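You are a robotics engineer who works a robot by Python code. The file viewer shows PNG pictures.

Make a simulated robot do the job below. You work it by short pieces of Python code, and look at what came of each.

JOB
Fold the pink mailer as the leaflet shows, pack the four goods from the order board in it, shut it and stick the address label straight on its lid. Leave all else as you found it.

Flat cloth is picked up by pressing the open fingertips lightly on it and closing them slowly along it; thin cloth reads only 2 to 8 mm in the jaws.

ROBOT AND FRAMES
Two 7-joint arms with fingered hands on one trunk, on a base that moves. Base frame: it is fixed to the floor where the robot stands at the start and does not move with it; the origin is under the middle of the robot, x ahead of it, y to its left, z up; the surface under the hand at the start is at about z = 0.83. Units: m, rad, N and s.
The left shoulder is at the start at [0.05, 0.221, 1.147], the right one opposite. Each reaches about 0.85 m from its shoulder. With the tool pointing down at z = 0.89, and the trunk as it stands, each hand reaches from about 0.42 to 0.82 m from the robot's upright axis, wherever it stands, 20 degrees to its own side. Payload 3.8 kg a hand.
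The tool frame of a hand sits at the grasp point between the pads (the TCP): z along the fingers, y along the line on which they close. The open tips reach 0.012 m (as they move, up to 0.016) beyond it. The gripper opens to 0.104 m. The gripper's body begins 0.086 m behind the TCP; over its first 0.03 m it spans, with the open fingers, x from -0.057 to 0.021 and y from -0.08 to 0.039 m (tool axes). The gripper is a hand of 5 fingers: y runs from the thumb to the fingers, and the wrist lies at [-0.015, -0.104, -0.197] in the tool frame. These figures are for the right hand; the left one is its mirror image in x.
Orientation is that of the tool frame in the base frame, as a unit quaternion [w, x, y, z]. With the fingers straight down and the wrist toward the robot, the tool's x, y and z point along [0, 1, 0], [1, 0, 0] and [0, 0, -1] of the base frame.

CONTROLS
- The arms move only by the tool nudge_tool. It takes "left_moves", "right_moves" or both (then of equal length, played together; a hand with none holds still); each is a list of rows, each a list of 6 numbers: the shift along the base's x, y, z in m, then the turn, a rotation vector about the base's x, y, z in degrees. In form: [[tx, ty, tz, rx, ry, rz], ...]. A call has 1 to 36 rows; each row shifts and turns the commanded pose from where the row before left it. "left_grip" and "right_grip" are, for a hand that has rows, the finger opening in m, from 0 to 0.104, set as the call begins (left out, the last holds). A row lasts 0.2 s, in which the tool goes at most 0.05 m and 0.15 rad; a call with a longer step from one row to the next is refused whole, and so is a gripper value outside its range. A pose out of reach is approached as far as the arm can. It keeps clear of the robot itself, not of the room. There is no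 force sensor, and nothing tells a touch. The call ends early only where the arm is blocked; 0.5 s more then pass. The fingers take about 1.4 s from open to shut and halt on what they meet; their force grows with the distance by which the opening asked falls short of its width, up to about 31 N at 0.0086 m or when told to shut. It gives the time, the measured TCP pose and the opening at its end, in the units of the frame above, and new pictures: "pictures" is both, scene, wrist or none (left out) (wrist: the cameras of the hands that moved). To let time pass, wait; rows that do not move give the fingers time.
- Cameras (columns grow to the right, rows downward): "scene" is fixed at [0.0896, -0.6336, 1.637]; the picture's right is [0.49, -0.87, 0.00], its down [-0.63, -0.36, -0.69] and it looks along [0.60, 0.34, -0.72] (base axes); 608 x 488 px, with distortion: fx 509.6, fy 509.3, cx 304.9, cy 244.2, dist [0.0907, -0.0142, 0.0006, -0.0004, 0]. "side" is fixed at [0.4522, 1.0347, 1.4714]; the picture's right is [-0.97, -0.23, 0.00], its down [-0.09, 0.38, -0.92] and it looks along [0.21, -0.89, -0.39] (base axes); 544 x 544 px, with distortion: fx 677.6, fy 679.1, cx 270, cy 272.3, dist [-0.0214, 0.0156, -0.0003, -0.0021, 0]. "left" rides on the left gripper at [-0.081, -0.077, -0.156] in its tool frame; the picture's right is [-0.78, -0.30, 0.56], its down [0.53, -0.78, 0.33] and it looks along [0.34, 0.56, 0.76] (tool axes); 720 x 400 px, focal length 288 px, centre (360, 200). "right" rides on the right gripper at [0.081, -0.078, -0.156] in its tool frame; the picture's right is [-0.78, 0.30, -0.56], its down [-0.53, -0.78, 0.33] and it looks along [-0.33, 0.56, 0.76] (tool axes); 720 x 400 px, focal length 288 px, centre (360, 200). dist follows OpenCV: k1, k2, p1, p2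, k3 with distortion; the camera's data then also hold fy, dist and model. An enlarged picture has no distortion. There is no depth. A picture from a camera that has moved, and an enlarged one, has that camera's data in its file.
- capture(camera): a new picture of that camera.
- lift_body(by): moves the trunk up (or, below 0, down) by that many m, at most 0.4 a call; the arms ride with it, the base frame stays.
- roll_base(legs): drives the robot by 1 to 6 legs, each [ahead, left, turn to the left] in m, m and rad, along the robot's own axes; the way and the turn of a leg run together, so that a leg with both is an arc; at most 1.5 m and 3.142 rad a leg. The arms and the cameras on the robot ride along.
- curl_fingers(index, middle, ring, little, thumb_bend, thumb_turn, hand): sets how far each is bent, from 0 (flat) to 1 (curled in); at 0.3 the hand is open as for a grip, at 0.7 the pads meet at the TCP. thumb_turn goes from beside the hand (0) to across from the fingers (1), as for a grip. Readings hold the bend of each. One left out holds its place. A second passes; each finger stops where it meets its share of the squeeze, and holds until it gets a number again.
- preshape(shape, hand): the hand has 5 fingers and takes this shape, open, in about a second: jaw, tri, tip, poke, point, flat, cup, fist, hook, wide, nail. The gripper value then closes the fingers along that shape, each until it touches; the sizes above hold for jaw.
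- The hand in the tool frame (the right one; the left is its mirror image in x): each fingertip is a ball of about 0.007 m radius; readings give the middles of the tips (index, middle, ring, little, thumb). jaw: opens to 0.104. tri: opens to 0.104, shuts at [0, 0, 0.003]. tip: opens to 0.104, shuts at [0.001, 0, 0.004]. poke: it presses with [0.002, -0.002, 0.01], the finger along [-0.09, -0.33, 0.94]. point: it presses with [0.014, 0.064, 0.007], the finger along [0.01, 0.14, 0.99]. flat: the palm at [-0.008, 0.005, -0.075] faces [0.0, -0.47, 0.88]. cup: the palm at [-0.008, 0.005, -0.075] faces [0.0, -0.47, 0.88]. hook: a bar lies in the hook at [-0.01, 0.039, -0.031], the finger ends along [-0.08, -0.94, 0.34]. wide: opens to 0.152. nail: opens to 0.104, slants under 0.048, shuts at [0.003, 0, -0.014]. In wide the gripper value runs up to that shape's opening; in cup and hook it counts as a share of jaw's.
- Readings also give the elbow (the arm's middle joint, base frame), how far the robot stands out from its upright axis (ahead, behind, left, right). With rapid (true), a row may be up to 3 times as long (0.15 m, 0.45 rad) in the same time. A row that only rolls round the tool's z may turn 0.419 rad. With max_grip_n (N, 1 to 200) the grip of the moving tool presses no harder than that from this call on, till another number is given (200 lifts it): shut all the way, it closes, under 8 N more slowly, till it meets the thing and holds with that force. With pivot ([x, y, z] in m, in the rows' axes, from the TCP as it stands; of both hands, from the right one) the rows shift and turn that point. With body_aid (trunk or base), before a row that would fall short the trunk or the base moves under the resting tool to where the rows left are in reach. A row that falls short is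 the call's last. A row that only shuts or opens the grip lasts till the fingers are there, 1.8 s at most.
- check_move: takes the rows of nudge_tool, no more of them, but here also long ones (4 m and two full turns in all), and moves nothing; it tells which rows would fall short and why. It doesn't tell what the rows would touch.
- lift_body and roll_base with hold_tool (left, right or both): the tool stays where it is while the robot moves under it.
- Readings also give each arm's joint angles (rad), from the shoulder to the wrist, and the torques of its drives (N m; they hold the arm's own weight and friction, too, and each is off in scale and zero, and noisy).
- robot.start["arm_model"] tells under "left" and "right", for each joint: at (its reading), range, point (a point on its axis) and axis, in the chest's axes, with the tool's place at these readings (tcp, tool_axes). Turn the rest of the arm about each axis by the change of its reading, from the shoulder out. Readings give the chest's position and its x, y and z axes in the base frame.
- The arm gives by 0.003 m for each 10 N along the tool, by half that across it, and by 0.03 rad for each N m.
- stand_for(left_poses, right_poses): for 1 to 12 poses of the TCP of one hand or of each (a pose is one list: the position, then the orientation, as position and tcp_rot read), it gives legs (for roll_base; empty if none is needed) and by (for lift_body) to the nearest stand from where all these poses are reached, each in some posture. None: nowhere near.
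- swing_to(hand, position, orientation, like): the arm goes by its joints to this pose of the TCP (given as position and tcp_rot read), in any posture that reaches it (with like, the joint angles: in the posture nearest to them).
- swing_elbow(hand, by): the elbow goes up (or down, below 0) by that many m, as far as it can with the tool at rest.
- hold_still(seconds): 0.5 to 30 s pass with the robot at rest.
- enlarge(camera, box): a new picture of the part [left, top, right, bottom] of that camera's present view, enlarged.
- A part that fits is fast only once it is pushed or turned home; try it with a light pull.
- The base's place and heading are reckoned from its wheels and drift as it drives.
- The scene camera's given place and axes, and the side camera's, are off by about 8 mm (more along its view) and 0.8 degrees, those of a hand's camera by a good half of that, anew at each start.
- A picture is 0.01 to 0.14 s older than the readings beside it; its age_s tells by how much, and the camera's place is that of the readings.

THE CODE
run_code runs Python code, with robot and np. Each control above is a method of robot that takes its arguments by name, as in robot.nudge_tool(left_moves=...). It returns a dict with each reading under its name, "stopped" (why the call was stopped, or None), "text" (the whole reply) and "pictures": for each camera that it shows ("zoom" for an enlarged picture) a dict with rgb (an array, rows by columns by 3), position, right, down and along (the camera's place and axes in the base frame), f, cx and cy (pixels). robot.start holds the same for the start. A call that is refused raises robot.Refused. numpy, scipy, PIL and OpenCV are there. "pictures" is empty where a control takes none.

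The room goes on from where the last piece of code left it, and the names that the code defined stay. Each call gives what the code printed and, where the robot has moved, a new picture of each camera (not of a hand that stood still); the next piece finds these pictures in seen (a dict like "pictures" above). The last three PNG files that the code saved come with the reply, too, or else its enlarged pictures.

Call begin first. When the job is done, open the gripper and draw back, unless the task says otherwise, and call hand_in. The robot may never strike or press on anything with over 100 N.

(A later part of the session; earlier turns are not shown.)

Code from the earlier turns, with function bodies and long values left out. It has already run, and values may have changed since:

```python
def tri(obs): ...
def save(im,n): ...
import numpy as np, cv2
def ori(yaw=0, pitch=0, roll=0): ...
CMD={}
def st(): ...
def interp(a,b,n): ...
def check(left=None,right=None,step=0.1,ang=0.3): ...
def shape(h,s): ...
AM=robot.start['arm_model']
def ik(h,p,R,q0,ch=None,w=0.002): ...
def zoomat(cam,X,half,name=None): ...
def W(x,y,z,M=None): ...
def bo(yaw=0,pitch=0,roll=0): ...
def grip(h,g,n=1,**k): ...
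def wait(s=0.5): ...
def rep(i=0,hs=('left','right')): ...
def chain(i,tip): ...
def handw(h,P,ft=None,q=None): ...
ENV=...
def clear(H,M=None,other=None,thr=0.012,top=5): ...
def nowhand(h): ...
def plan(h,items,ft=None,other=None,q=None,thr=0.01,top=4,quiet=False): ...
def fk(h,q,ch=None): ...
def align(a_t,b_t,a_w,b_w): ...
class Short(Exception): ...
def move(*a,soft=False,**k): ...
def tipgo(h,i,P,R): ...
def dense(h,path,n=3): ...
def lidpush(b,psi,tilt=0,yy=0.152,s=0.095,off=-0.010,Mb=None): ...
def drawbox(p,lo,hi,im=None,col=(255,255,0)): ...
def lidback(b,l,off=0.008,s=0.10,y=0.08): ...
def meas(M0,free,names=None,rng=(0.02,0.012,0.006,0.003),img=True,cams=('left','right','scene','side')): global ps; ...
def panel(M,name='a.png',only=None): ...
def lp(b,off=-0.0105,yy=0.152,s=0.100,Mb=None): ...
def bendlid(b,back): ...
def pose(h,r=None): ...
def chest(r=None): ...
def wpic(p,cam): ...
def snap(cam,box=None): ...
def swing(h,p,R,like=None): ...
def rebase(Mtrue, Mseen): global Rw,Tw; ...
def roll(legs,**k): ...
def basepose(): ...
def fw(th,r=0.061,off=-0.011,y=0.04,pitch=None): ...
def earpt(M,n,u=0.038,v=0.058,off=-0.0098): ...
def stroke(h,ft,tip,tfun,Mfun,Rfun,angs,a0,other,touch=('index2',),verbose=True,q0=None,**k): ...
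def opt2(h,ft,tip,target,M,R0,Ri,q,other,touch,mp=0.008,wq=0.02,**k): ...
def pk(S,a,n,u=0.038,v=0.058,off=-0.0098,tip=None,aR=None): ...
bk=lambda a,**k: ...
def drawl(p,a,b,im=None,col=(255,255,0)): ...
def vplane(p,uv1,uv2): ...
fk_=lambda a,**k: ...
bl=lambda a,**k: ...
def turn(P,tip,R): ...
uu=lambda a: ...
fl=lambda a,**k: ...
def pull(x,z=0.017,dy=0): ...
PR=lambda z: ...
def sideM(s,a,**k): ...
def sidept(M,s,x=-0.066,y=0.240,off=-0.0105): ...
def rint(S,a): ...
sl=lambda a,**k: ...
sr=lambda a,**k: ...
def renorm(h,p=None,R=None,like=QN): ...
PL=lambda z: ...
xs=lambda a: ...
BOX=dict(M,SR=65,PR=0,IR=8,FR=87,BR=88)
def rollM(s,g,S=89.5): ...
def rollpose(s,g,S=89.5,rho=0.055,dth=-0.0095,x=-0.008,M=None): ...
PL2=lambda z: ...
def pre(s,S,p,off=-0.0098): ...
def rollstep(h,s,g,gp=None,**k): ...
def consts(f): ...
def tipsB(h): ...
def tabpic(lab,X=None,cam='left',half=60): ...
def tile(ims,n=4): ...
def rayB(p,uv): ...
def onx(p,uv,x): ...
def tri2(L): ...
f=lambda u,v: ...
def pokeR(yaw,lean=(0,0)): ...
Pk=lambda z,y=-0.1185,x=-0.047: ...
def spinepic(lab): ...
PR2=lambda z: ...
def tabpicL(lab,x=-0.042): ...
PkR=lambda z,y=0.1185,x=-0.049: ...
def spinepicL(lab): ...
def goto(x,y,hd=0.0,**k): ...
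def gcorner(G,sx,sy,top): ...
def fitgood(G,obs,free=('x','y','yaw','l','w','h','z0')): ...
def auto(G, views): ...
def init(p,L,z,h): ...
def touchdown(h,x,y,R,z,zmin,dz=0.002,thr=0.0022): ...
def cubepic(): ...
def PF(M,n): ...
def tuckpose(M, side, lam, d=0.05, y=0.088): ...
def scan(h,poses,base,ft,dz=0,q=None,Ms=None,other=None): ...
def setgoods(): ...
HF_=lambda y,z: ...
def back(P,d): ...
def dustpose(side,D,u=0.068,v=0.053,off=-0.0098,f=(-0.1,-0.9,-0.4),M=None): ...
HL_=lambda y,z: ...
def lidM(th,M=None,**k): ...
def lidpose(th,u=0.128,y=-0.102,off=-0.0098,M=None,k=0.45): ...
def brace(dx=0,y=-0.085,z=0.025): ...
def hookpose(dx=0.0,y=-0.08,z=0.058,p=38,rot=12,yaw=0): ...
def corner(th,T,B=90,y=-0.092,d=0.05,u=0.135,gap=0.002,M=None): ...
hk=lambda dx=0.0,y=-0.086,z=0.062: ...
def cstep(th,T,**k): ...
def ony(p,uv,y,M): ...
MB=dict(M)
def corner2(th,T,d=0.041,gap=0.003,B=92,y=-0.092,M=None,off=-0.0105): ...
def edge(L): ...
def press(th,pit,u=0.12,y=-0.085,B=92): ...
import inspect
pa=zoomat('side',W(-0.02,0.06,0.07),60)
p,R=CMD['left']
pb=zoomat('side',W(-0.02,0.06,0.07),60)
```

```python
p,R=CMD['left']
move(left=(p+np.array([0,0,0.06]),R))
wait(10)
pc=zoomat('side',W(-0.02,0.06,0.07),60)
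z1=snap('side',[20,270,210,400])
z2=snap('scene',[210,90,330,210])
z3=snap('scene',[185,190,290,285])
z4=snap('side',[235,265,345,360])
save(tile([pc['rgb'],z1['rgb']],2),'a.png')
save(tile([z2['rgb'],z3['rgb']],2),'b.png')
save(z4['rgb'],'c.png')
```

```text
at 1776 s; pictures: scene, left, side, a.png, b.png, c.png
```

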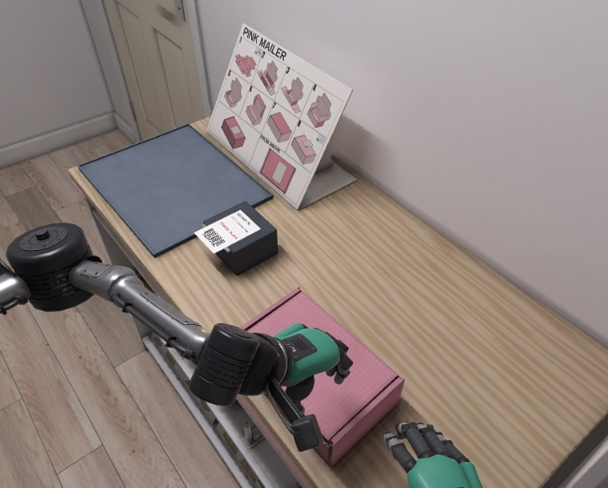

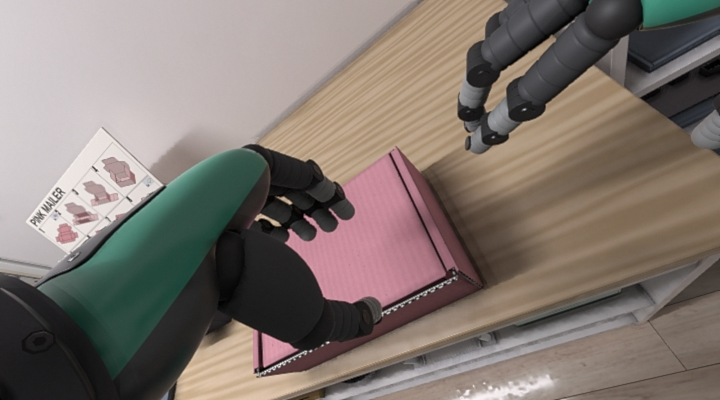

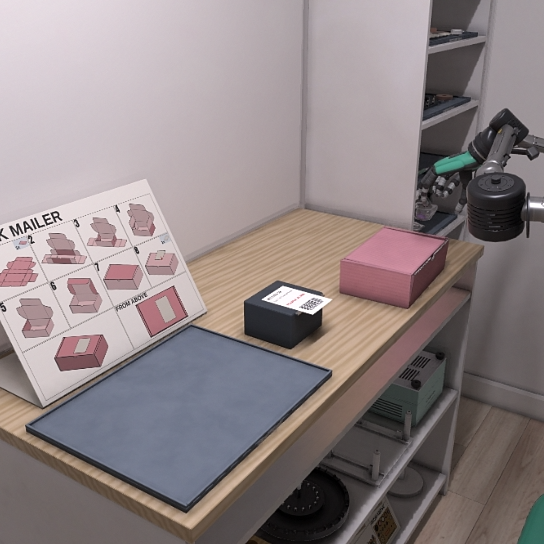

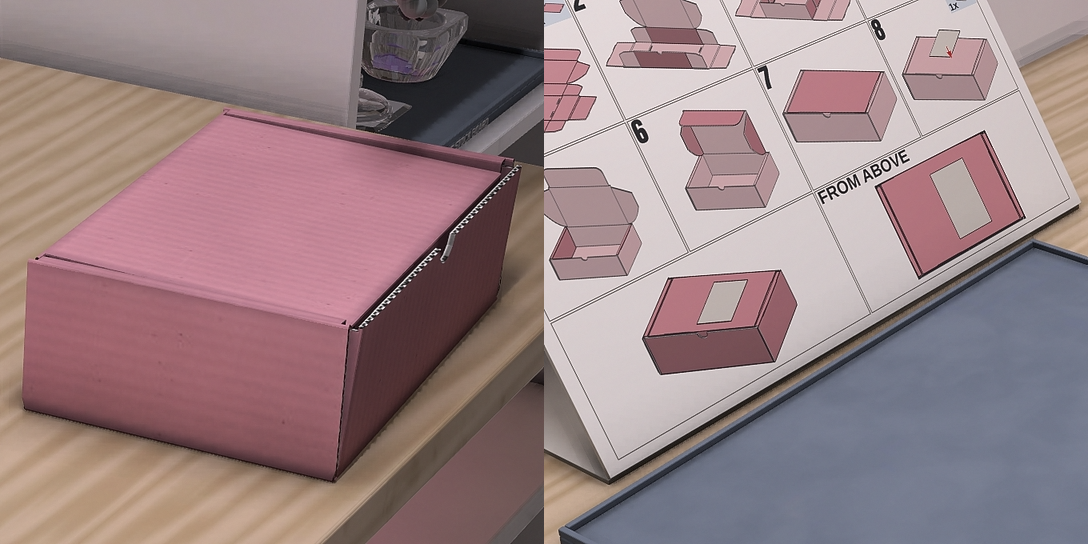

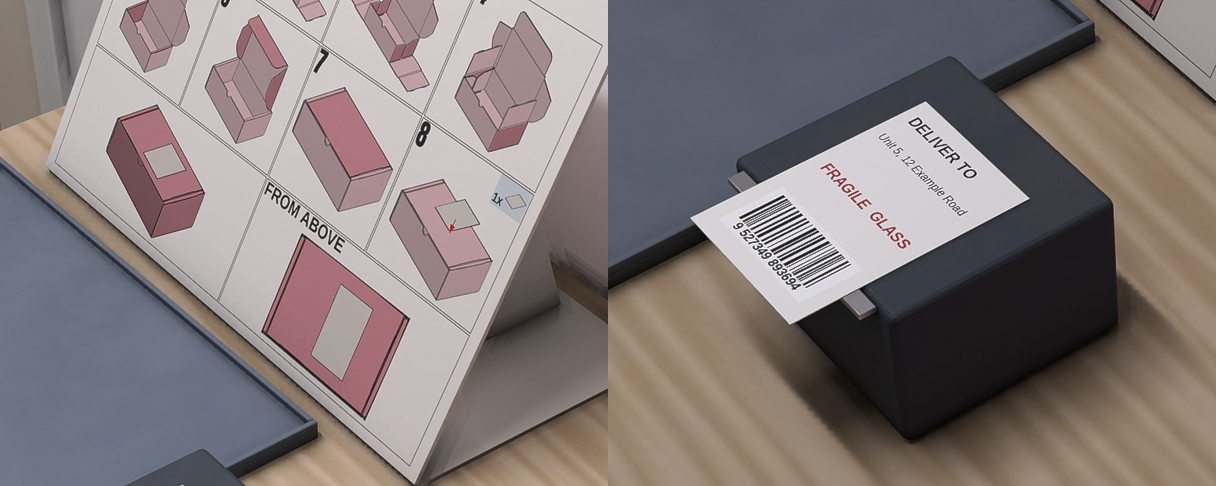

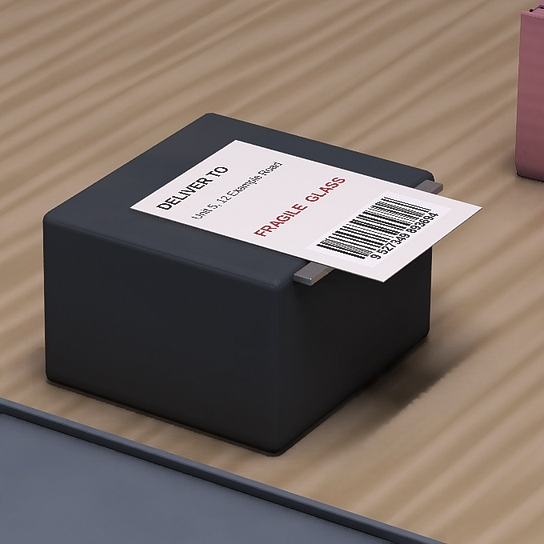

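```python
za=snap('side',[125,275,200,350])
zb=snap('scene',[245,135,310,200])
zc=snap('side',[45,315,120,390])
zd=snap('scene',[205,105,262,162])
save(tile([za['rgb'],zb['rgb']],2),'a.png')
save(tile([zc['rgb'],zd['rgb']],2),'b.png')
print(za['rgb'].shape, zb['rgb'].shape, z3['rgb'].shape, z4['rgb'].shape)
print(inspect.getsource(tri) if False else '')
LC={}
for n,a,b in [('far_left',(927-608,101),(130,206)),('far_right',(1029-608,198),(220,139)),('near_right',(790-608,324),(482,208)),('near_left',(690-608,218),(385,282))]:
    r=tri([(z3,a),(z4,b)]); print(n,r); LC[n]=r
```

```text
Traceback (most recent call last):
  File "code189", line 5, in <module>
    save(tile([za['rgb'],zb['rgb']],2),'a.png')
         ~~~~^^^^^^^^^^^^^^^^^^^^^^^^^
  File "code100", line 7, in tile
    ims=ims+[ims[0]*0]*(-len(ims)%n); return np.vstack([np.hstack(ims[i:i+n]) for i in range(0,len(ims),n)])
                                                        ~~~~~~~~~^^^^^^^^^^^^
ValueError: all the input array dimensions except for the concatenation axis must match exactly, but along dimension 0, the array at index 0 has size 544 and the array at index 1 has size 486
at 1779 s; pictures: 1617_zoom.png, 1618_zoom.png, 1619_zoom.png
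```

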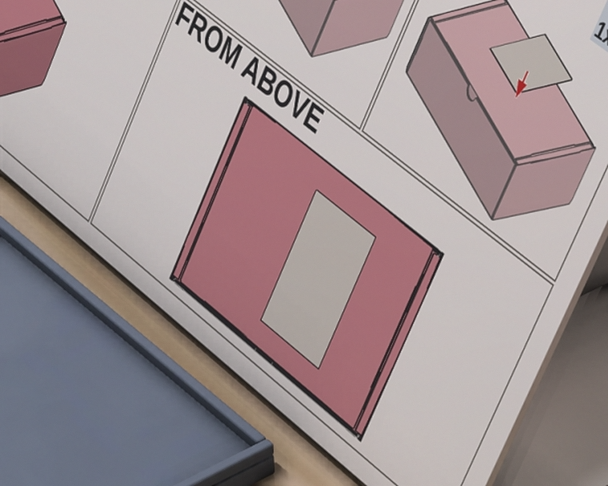

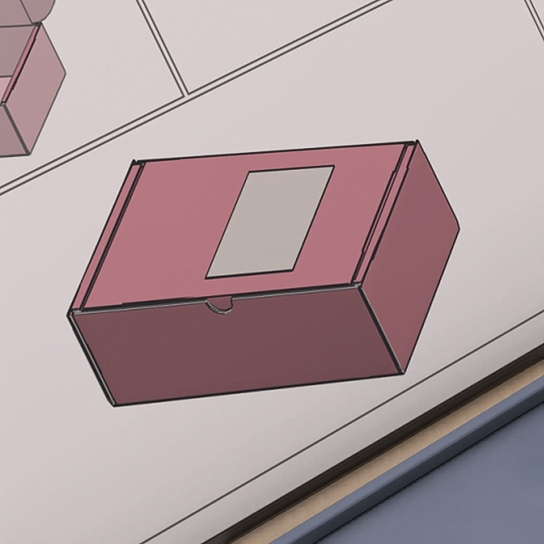

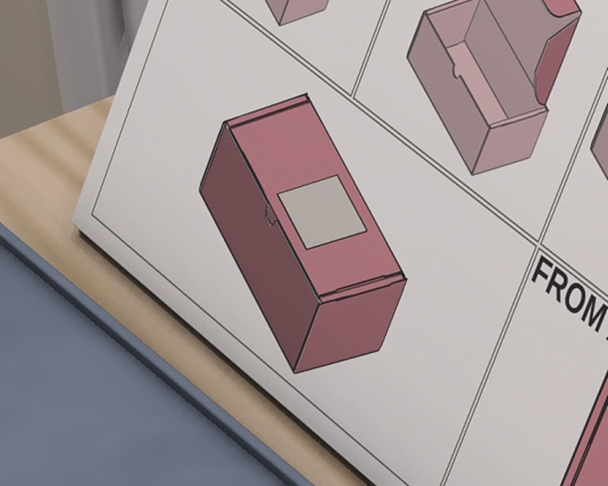

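```python
import cv2
save(za['rgb'],'a.png')
def rect(img,c,name):
    # c: TL,TR,BR,BL of the box top outline
    S=3000.;Wd,Hd=0.2530,0.160
    dst=np.array([[0,0],[Wd,0],[Wd,Hd],[0,Hd]])*S+40
    H=cv2.getPerspectiveTransform(np.float32(c),np.float32(dst))
    o=cv2.warpPerspective(img,H,(int(Wd*S+80),int(Hd*S+80)),flags=cv2.INTER_CUBIC)
    return o,H
o1,H1=rect(zb['rgb'],[(245,96),(442,252),(360,439),(170,279)],'')
o2,H2=rect(zc['rgb'],[(134,161),(417,141),(361,285),(70,314)],'')
save(np.vstack([o1,o2]),'b.png')
for H,pts in [(H1,[(316,190),(375,237),(320,368),(261,319)]),(H2,[(248,172),(334,166),(292,270),(206,278)])]:
    q=cv2.perspectiveTransform(np.float32([pts]),H)[0]
    q=(q-40)/3000-np.array([0.2530/2,0.08]); print(q.round(4),q.mean(0))
LC={}
for n,a,b in [('far_left',(927-608,101),(130,206)),('far_right',(1029-608,198),(220,139)),('near_right',(790-608,324),(482,208)),('near_left',(690-608,218),(385,282))]:
    r=tri([(z3,a),(z4,b)]); print(n,r); LC[n]=r
```

```text
[[-0.0175 -0.0559]
 [ 0.0581 -0.056 ]
 [ 0.0595  0.056 ]
 [-0.0181  0.0562]] [0.0205 0.0001]
[[-0.021  -0.0587]
 [ 0.0564 -0.0582]
 [ 0.0557  0.0554]
 [-0.0201  0.0552]] [ 0.0177 -0.0015]
far_left (array([0.721 , 0.1524, 0.9101]), [0.0005, 0.0005])
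far_right (array([0.723 , 0.0807, 0.9082]), [0.002, 0.002])
near_right (array([0.6062, 0.0795, 0.9094]), [0.0007, 0.0007])
near_left (array([0.6067, 0.1543, 0.9099]), [0.0009, 0.0009])
at 1779 s; pictures: a.png, b.png
```

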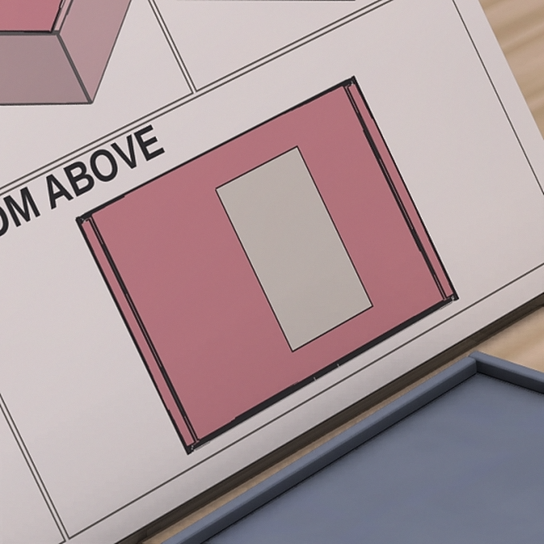

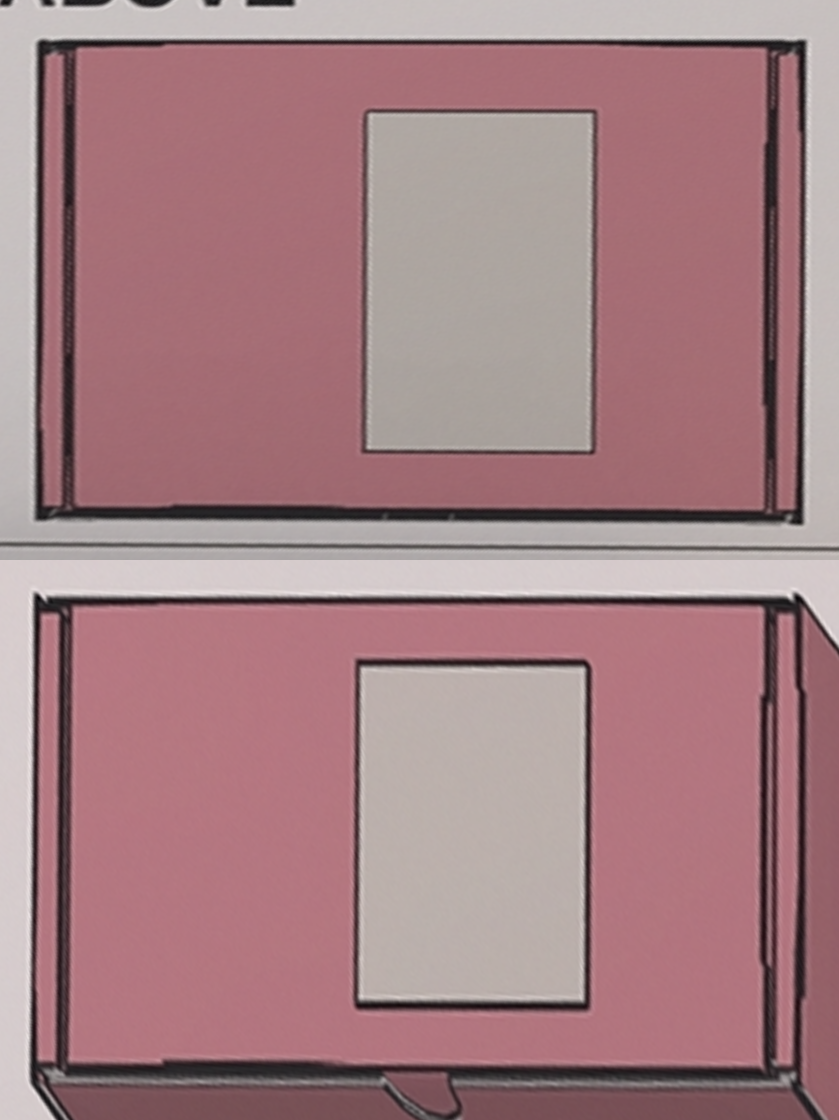

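```python
for n,a,b in [('bar right front',(861-608,318),(443,184)),('bar left front',(728-608,178),(311,279)),('bar left back',(741-608,172),(294,274)),('disp top near right',(890-608,315),(433,172)),('disp top near left',(738-608,160),(282,283))]:
    print(n,tri([(z3,a),(z4,b)]))
import glob
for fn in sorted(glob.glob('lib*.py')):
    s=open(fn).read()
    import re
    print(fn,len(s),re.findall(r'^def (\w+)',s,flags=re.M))
print(ENV['disp'],ENV['label'])
```

```text
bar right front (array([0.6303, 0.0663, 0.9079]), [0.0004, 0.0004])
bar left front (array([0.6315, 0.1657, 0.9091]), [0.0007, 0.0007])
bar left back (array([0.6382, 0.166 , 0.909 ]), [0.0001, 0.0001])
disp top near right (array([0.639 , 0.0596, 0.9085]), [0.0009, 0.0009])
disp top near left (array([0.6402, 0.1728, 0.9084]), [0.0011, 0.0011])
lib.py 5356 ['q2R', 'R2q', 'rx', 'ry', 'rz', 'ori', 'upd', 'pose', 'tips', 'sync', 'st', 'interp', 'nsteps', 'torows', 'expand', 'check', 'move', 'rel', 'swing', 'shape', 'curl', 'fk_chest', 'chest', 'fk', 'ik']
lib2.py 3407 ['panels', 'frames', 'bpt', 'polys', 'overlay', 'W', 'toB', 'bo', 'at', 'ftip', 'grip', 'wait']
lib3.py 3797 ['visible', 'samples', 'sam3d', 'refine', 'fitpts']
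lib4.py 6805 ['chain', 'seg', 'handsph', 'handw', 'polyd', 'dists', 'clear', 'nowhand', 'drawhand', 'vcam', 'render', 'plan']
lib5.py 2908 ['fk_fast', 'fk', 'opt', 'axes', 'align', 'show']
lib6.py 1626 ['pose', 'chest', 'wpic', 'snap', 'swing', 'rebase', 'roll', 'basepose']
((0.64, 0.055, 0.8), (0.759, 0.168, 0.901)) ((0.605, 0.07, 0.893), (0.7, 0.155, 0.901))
at 1779 s; pictures: none, as the robot has not moved
```

```python
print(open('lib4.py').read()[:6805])
for g in [0.03,0.02,0.01,0.0]:
    r=grip('left',g,3); print(g,r['left_finger_gap'],r['left_fingertips'])
print([ (k,v) for k,v in r.items() if k.startswith('left')])
```

```text
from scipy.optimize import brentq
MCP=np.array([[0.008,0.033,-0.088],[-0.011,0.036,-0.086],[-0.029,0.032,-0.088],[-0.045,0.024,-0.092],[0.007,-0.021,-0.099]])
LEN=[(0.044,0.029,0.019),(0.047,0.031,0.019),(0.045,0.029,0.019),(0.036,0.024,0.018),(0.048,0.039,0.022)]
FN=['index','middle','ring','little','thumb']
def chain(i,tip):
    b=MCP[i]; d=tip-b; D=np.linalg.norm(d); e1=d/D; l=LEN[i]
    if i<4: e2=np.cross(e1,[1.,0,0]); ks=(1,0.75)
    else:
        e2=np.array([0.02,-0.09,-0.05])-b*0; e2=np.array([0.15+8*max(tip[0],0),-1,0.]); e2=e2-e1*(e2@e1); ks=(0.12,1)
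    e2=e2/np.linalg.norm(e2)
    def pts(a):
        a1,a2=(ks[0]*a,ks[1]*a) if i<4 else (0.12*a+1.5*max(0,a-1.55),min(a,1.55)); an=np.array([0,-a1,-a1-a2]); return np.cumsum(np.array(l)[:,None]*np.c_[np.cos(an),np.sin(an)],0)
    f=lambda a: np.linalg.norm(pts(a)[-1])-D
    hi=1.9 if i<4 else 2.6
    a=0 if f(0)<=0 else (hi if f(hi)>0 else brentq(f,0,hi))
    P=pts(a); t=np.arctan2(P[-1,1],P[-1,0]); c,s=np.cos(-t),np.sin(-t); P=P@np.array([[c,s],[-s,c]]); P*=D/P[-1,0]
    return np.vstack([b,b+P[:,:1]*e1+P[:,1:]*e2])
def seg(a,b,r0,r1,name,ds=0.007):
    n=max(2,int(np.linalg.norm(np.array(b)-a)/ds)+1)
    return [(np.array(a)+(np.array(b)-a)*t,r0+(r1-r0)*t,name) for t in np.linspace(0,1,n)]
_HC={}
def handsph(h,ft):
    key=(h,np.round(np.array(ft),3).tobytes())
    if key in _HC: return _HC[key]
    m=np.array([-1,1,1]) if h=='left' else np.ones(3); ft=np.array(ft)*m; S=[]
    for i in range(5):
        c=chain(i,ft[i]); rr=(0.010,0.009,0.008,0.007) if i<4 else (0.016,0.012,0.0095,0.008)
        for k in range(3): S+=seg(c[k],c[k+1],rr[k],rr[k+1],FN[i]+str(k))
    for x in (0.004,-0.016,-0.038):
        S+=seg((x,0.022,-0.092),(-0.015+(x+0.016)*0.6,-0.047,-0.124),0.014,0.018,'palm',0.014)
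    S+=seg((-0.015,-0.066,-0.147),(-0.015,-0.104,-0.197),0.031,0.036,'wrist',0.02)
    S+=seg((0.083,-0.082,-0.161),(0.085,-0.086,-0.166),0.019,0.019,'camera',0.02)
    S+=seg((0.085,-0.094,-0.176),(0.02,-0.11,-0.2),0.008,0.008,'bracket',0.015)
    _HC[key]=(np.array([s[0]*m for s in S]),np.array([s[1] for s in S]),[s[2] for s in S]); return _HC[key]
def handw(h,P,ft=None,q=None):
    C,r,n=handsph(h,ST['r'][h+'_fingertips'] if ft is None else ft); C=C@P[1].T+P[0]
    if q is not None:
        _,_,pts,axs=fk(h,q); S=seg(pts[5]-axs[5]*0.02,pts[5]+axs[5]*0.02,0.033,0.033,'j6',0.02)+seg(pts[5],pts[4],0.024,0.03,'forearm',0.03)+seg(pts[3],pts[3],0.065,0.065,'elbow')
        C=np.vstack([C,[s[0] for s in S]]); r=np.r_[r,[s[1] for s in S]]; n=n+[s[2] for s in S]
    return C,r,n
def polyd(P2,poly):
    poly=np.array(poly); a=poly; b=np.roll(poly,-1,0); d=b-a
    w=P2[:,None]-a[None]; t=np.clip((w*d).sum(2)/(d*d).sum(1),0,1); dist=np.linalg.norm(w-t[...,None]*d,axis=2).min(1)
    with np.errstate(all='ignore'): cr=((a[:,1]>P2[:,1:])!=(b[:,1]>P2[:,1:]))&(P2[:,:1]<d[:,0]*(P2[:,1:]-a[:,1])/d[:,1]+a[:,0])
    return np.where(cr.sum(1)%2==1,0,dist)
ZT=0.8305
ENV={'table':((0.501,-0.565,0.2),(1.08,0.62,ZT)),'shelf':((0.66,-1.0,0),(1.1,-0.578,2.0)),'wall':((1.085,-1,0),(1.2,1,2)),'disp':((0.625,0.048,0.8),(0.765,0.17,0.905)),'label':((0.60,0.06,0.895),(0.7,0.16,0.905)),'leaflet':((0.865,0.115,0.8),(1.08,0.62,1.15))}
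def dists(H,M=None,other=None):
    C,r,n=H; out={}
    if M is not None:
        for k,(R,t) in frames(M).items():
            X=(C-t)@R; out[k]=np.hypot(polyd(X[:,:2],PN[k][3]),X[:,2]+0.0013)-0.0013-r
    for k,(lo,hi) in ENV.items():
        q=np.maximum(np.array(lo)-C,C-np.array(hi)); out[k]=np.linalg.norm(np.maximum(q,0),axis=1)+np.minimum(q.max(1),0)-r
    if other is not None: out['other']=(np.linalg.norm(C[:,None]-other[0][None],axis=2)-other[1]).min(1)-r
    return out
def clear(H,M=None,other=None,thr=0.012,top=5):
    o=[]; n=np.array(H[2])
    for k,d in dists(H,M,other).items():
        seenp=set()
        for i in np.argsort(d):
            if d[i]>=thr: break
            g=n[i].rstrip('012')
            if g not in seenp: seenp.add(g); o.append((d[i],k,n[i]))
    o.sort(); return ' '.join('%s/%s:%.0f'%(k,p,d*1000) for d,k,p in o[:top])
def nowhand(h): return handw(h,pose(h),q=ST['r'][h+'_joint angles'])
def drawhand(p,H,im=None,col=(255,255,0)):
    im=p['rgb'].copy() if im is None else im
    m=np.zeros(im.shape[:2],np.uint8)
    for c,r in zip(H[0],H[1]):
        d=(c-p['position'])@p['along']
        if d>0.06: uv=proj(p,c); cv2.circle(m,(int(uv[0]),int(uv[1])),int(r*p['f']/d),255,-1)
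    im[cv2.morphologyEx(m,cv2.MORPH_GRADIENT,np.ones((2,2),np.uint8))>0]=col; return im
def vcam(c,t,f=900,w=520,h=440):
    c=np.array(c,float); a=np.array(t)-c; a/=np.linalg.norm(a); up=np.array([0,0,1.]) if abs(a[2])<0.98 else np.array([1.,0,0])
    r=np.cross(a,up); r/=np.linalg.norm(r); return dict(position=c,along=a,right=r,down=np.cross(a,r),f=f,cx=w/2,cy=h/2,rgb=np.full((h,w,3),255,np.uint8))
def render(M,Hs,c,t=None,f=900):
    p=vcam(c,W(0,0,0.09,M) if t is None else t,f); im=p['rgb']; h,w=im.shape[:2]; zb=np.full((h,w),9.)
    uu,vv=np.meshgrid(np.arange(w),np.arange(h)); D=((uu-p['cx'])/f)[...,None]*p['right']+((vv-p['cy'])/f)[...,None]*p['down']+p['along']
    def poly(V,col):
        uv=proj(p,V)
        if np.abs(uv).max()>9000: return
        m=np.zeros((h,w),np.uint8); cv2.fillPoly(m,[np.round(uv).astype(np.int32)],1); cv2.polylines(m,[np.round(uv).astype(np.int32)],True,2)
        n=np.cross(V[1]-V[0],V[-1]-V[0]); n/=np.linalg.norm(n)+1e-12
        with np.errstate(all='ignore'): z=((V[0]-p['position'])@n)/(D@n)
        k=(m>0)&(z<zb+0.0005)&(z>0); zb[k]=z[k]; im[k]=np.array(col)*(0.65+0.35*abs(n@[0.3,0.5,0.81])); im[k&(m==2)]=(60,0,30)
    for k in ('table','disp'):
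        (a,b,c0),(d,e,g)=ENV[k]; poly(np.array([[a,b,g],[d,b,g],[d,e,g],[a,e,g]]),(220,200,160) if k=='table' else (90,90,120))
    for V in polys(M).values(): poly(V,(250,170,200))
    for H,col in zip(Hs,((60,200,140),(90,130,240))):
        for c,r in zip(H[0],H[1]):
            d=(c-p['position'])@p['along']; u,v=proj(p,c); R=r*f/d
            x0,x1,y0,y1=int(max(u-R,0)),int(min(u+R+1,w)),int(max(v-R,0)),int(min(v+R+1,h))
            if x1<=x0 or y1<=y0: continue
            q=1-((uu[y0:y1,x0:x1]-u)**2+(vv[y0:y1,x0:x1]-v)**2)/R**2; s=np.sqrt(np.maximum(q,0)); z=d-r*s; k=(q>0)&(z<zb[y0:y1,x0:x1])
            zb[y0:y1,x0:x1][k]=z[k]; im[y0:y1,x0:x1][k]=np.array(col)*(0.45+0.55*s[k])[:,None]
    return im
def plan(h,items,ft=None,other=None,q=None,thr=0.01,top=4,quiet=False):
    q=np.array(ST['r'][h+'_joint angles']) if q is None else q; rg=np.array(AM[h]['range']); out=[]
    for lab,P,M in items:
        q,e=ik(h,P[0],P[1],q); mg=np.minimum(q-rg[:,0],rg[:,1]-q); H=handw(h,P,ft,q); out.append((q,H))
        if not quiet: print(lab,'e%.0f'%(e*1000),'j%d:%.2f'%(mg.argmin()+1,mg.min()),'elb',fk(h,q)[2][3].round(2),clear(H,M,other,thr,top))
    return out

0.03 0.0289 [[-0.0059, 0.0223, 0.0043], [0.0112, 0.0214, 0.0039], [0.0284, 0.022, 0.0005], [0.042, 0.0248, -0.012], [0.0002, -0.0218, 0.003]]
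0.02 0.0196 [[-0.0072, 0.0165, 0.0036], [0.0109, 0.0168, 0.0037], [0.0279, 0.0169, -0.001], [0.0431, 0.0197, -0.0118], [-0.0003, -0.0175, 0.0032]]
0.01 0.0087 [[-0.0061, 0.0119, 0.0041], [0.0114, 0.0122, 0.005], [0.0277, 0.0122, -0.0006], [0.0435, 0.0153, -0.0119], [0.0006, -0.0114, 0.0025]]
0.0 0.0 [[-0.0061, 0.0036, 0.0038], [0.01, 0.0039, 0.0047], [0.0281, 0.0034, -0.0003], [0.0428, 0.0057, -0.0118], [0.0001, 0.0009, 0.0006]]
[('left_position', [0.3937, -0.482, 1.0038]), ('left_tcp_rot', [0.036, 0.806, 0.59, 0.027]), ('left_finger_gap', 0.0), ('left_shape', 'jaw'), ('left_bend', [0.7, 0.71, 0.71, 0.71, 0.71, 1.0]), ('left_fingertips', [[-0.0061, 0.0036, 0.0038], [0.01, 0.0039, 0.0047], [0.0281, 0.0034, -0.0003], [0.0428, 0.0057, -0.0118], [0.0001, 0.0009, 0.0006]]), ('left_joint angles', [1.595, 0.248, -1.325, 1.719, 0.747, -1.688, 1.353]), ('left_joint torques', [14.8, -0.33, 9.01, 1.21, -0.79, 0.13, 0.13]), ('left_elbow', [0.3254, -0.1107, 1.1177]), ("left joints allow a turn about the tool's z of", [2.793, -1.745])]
at 1788 s; pictures: scene, left, side
```

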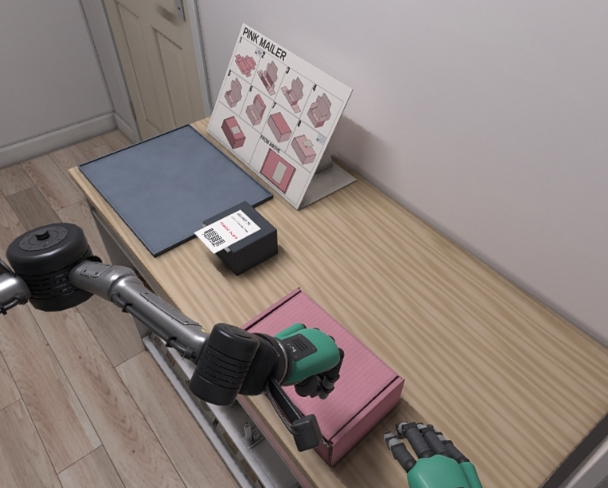

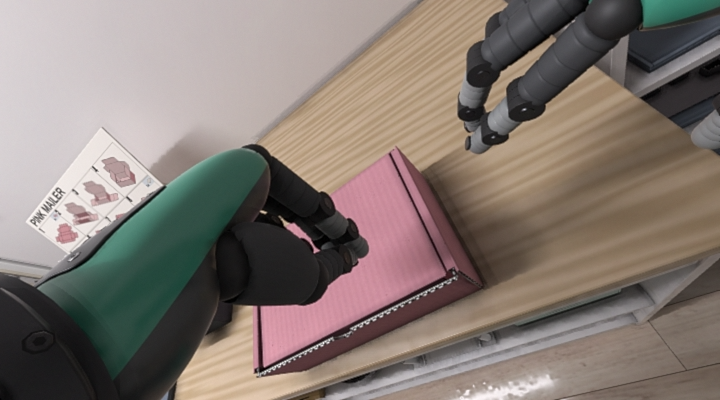

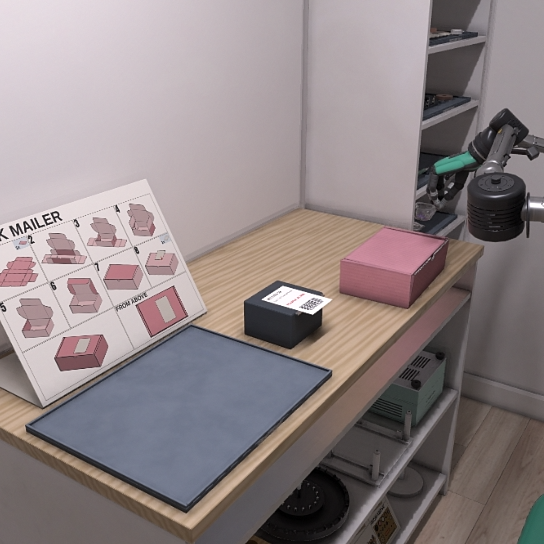

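```python
r=grip('left',0.02,3); ft20=np.array(r['left_fingertips'])
ENV['disp']=((0.639,0.058,0.8),(0.757,0.175,0.9085)); ENV['bar']=((0.6305,0.066,0.905),(0.64,0.166,0.909)); ENV['label']=((0.6065,0.08,0.909),(0.722,0.154,0.9097))
for k in ('gcube','gflat'): ENV.pop(k,None)
print(chain(4,np.array([0,-0.007,0.002])).round(4)); print(chain(0,np.array([0.006,0.007,0.004])).round(4))
ch0=chest(); (bx,by),_=basepose(); print(bx,by,ch0[0])
rg=np.array(AM['left']['range']); print(rg)
q0=np.array(r['left_joint angles'])
def tryq(h,P,q0,dy=0,dx=0,dz=0,ft=None,n=6,M=BOX):
    ch=(ch0[0]+np.array([dx,dy,dz]),ch0[1]); rg=np.array(AM[h]['range']); q,e=ik(h,P[0],P[1],q0,ch)
    mg=np.minimum(q-rg[:,0],rg[:,1]-q); H=handw(h,P,ft)
    _,_,pts,_=fk(h,q,ch)
    print('  dx%.2f dy%.2f dz%.2f e%.0f j%d:%.2f'%(dx,dy,dz,e*1000,mg.argmin()+1,mg.min()),q.round(2),'elb',pts[3].round(2),clear(H,M,None,0.015))
    return q
for pit in (85,90):
    print('pick',pit)
    for dx,dy in [(0,0),(0,0.15),(-0.1,0),(-0.1,0.15)]:
        tryq('left',(np.array([0.613,0.117,0.9095]),ori(0,pit)),q0,dy,dx,ft=ft20)
for pit in (65,75):
    print('place',pit)
    for dx,dy in [(0,0),(0,-0.15),(-0.1,0),(-0.1,-0.15)]:
        tryq('left',(W(-0.043,-0.02,0.118),bo(0,pit)),q0,dy,dx,ft=ft20)
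```

```text
[[ 0.007  -0.021  -0.099 ]
 [ 0.0052 -0.0245 -0.0512]
 [ 0.0032 -0.0235 -0.0122]
 [ 0.     -0.007   0.002 ]]
[[ 0.008   0.033  -0.088 ]
 [ 0.007   0.0206 -0.044 ]
 [ 0.0064  0.0124 -0.015 ]
 [ 0.006   0.007   0.004 ]]
0.003951656313860494 -0.2598614065624833 [ 0.0149 -0.2565  1.1506]
[[-1.1519  2.9671]
 [-0.4014  2.5656]
 [-2.5656  2.5656]
 [ 0.0349  2.5133]
 [-2.8623  2.8623]
 [-2.0071  2.0071]
 [-3.002   3.002 ]]
pick 85
  dx0.00 dy0.00 dz0.00 e0 j7:0.13 [ 1.56  0.96 -2.42  1.43 -1.11 -1.6   2.88] elb [0.23 0.19 1.09] label/middle2:10 label/index2:10 label/ring2:10 label/thumb2:10 bar/thumb2:13
  dx0.00 dy0.15 dz0.00 e0 j3:0.19 [ 1.54  0.71 -2.37  1.58 -0.96 -1.72  2.57] elb [0.28 0.29 1.08] label/middle2:10 label/index2:10 label/ring2:10 label/thumb2:10 bar/thumb2:13
  dx-0.10 dy0.00 dz0.00 e2 j7:0.03 [ 1.14  0.79 -1.65  0.94 -1.45 -1.2   2.97] elb [0.14 0.15 1.02] label/middle2:10 label/index2:10 label/ring2:10 label/thumb2:10 bar/thumb2:13
  dx-0.10 dy0.15 dz0.00 e0 j3:0.23 [ 1.5   0.49 -2.34  1.12 -0.83 -1.52  2.76] elb [0.21 0.23 1.07] label/middle2:10 label/index2:10 label/ring2:10 label/thumb2:10 bar/thumb2:13
pick 90
  dx0.00 dy0.00 dz0.00 e0 j7:0.07 [ 1.53  0.87 -2.48  1.34 -1.06 -1.72  2.93] elb [0.25 0.18 1.09] table/wrist:6 label/middle2:10 label/index2:10 label/ring2:10 label/thumb2:10
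  dx0.00 dy0.15 dz0.00 e0 j3:0.14 [ 1.53  0.63 -2.42  1.49 -0.95 -1.83  2.62] elb [0.29 0.27 1.08] table/wrist:6 label/middle2:10 label/index2:10 label/ring2:10 label/thumb2:10
  dx-0.10 dy0.00 dz0.00 e8 j7:0.03 [ 1.06  0.73 -1.52  0.86 -1.54 -1.25  2.97] elb [0.14 0.14 1.  ] table/wrist:6 label/middle2:10 label/index2:10 label/ring2:10 label/thumb2:10
  dx-0.10 dy0.15 dz0.00 e0 j7:0.17 [ 1.45  0.41 -2.39  0.99 -0.8  -1.6   2.83] elb [0.22 0.21 1.05] table/wrist:6 label/middle2:10 label/index2:10 label/ring2:10 label/thumb2:10
place 65
  dx0.00 dy0.00 dz0.00 e0 j6:0.26 [ 1.54  0.39 -2.03  1.89 -0.49 -1.75  1.98] elb [0.33 0.05 1.09] L/thumb2:7 F/thumb1:11 T/thumb2:12
  dx0.00 dy-0.15 dz0.00 e0 j4:0.41 [ 1.42  0.94 -1.93  2.11 -0.76 -1.46  2.01] elb [0.24 0.03 1.08] L/thumb2:7 F/thumb1:11 T/thumb2:12
  dx-0.10 dy0.00 dz0.00 e0 j6:0.55 [ 1.53  0.33 -1.94  1.54 -0.47 -1.46  2.04] elb [0.23 0.03 1.08] L/thumb2:7 F/thumb1:11 T/thumb2:12
  dx-0.10 dy-0.15 dz0.00 e0 j3:0.70 [ 1.46  0.78 -1.86  1.75 -0.68 -1.26  2.1 ] elb [0.17 0.   1.08] L/thumb2:7 F/thumb1:11 T/thumb2:12
place 75
  dx0.00 dy0.00 dz0.00 e0 j6:0.14 [ 1.57  0.3  -2.16  1.79 -0.59 -1.86  2.08] elb [0.33 0.03 1.09] L/thumb2:2 F/thumb1:6 T/thumb1:8
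  dx0.00 dy-0.15 dz0.00 e0 j6:0.37 [ 1.51  0.83 -2.13  2.   -0.89 -1.64  2.15] elb [0.26 0.01 1.09] L/thumb2:2 F/thumb1:6 T/thumb1:8
  dx-0.10 dy0.00 dz0.00 e0 j6:0.43 [ 1.54  0.24 -2.09  1.43 -0.56 -1.58  2.19] elb [0.24 0.01 1.08] L/thumb2:2 F/thumb1:6 T/thumb1:8
  dx-0.10 dy-0.15 dz0.00 e0 j3:0.50 [ 1.54  0.68 -2.07  1.64 -0.79 -1.44  2.29] elb [ 0.19 -0.02  1.09] L/thumb2:2 F/thumb1:6 T/thumb1:8
at 1792 s; pictures: scene, left, side
```

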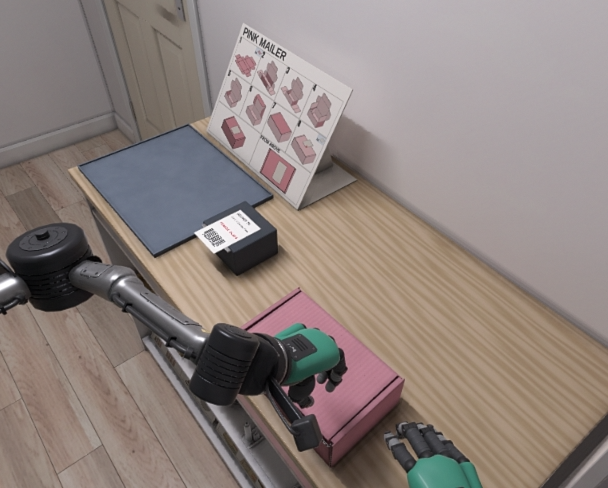

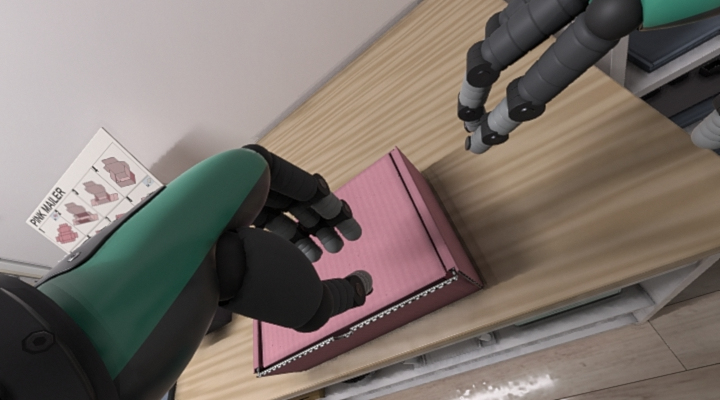

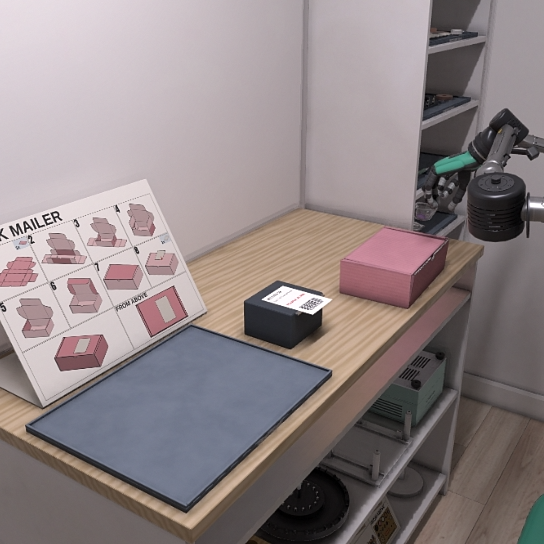

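```python
move(right=(np.array([0.53,-0.47,1.03]),CMD['right'][1]))
r=shape('left','tri'); print(r['left_fingertips'])
for g in [0.02,0.003,0.0,0.02]:
    r=grip('left',g,3); print(g,r['left_finger_gap'],r['left_fingertips'],r['left_bend'])
ft20=np.array(r['left_fingertips'])
ch0=chest()
for dx,dy,dz in [(0,0.2,0),(0,0.3,0),(-0.05,0.2,0),(-0.05,0.3,0),(-0.05,0.25,-0.1),(0,0.25,-0.1)]:
    tryq('left',(np.array([0.613,0.117,0.9095]),ori(0,85)),q0,dy,dx,dz,ft=ft20)
```

```text
[[-0.0093, 0.0579, 0.0028], [0.0085, 0.0581, 0.0031], [0.0248, -0.0069, -0.0513], [0.0364, -0.0085, -0.057], [0.0001, -0.0591, 0.0013]]
0.02 0.0189 [[-0.0093, 0.0169, 0.004], [0.0084, 0.017, 0.0035], [0.025, -0.0073, -0.055], [0.0363, -0.0085, -0.0616], [0.0002, -0.0179, 0.0024]] [0.62, 0.62, 0.95, 0.96, 0.63, 1.0]
0.003 0.0034 [[-0.009, 0.0089, 0.0043], [0.0096, 0.0082, 0.0029], [0.0258, -0.0071, -0.056], [0.0362, -0.0079, -0.0632], [-0.0006, -0.0087, 0.0034]] [0.69, 0.69, 0.96, 0.97, 0.69, 1.0]
0.0 0.0 [[-0.0082, 0.005, 0.0035], [0.0102, 0.0013, 0.0025], [0.0242, -0.0077, -0.0602], [0.0366, -0.0071, -0.0661], [0.0004, 0.0039, 0.0001]] [0.71, 0.72, 0.98, 0.99, 0.71, 1.0]
0.02 0.0183 [[-0.009, 0.0176, 0.0042], [0.0092, 0.0166, 0.0042], [0.0246, -0.007, -0.0562], [0.0354, -0.0081, -0.0622], [-0.0001, -0.018, 0.0035]] [0.62, 0.63, 0.95, 0.96, 0.63, 1.0]
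  dx0.00 dy0.20 dz0.00 e0 j3:0.21 [ 1.53  0.59 -2.35  1.58 -0.9  -1.76  2.49] elb [0.3  0.31 1.08] label/middle2:9 label/thumb2:10 label/index2:10 bar/thumb2:13 bar/middle2:13
  dx0.00 dy0.30 dz0.00 e0 j6:0.19 [ 1.5   0.33 -2.32  1.49 -0.76 -1.82  2.39] elb [0.33 0.34 1.07] label/middle2:9 label/thumb2:10 label/index2:10 bar/thumb2:13 bar/middle2:13
  dx-0.05 dy0.20 dz0.00 e0 j3:0.24 [ 1.51  0.51 -2.32  1.37 -0.84 -1.65  2.58] elb [0.26 0.29 1.07] label/middle2:9 label/thumb2:10 label/index2:10 bar/thumb2:13 bar/middle2:13
  dx-0.05 dy0.30 dz0.00 e0 j3:0.27 [ 1.48  0.27 -2.29  1.28 -0.72 -1.69  2.47] elb [0.28 0.32 1.06] label/middle2:9 label/thumb2:10 label/index2:10 bar/thumb2:13 bar/middle2:13
  dx-0.05 dy0.25 dz-0.10 e0 j3:0.44 [ 1.63  0.6  -2.13  1.63 -0.84 -1.55  2.31] elb [0.26 0.36 1.01] label/middle2:9 label/thumb2:10 label/index2:10 bar/thumb2:13 bar/middle2:13
  dx0.00 dy0.25 dz-0.10 e0 j6:0.37 [ 1.63  0.68 -2.14  1.83 -0.89 -1.64  2.22] elb [0.29 0.38 1.01] label/middle2:9 label/thumb2:10 label/index2:10 bar/thumb2:13 bar/middle2:13
at 1805 s; pictures: scene, right, side
```

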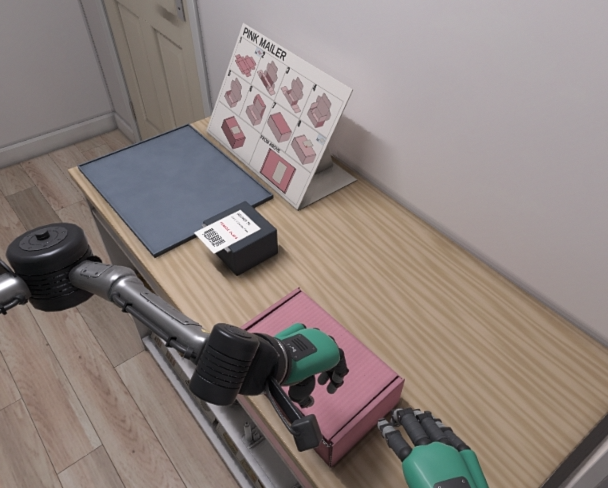

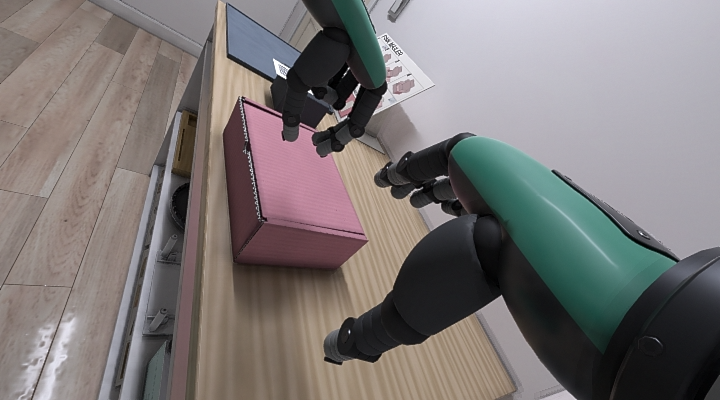

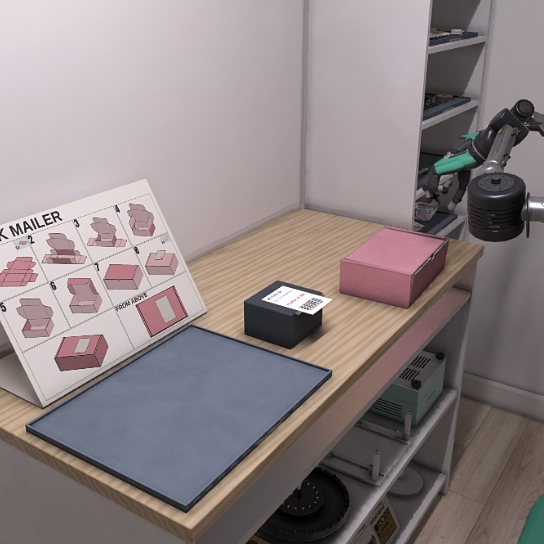

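```python
goto(-0.01,-0.06)
st()
Rp=ori(0,85)
way=[(np.array([0.55,0.0,1.02]),ori(0,40)),(np.array([0.56,0.117,0.98]),Rp),(np.array([0.58,0.117,0.91]),Rp)]
cur=CMD['left']; items=[]
for i,w in enumerate(way):
    for k,P in enumerate(interp(cur,w,3)): items.append(('%d.%d'%(i,k),P,BOX))
    cur=w
items.append(('pinch',(np.array([0.613,0.117,0.91]),Rp),BOX))
_=plan('left',items,ft20,nowhand('right'),thr=0.03)
check(left=way+[(np.array([0.613,0.117,0.91]),Rp)])
```

```text
(array([-0.0139, -0.06  ]), np.float64(0.2803618917874364))
left p [ 0.5191 -0.1177  1.004 ] err [0. 0. 0.] [0. 0. 0.] gap 0.0183 q [1.595, 0.248, -1.325, 1.719, 0.747, -1.688, 1.353] elb [0.33 0.2  1.12]
right p [ 0.5178 -0.2694  1.029 ] err [0. 0. 0.] [0. 0. 0.] gap 0.0957 q [0.939, 1.148, -0.571, 1.759, 2.042, -1.045, -0.796] elb [ 0.16 -0.54  1.07]
t 1811.0 chest [ 0.    -0.063  1.151] base [-0.034, -0.0535, -0.342]
0.0 e0 j6:0.38 elb [0.32 0.25 1.11] 
0.1 e0 j4:0.43 elb [0.3  0.3  1.11] 
0.2 e0 j4:0.33 elb [0.27 0.34 1.1 ] 
1.0 e0 j4:0.30 elb [0.24 0.37 1.08] 
1.1 e0 j4:0.39 elb [0.22 0.38 1.07] 
1.2 e0 j6:0.51 elb [0.21 0.38 1.06] 
2.0 e0 j6:0.49 elb [0.22 0.37 1.05] 
2.1 e0 j6:0.47 elb [0.22 0.36 1.04] label/thumb2:24
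2.2 e0 j6:0.46 elb [0.23 0.35 1.02] label/middle2:20 label/index2:20 label/thumb2:22
pinch e0 j6:0.51 elb [0.24 0.33 1.02] label/thumb2:9 label/middle2:9 label/index2:10 bar/thumb2:12
every row is in reach
left fingertips at the last pose, as now bent (base frame): [[0.618, -0.111, 0.927], [0.624, -0.094, 0.927], [0.572, -0.057, 0.908], [0.57, -0.045, 0.907], [0.617, -0.101, 0.892]]
at 1812 s; pictures: scene, right, left, side
```

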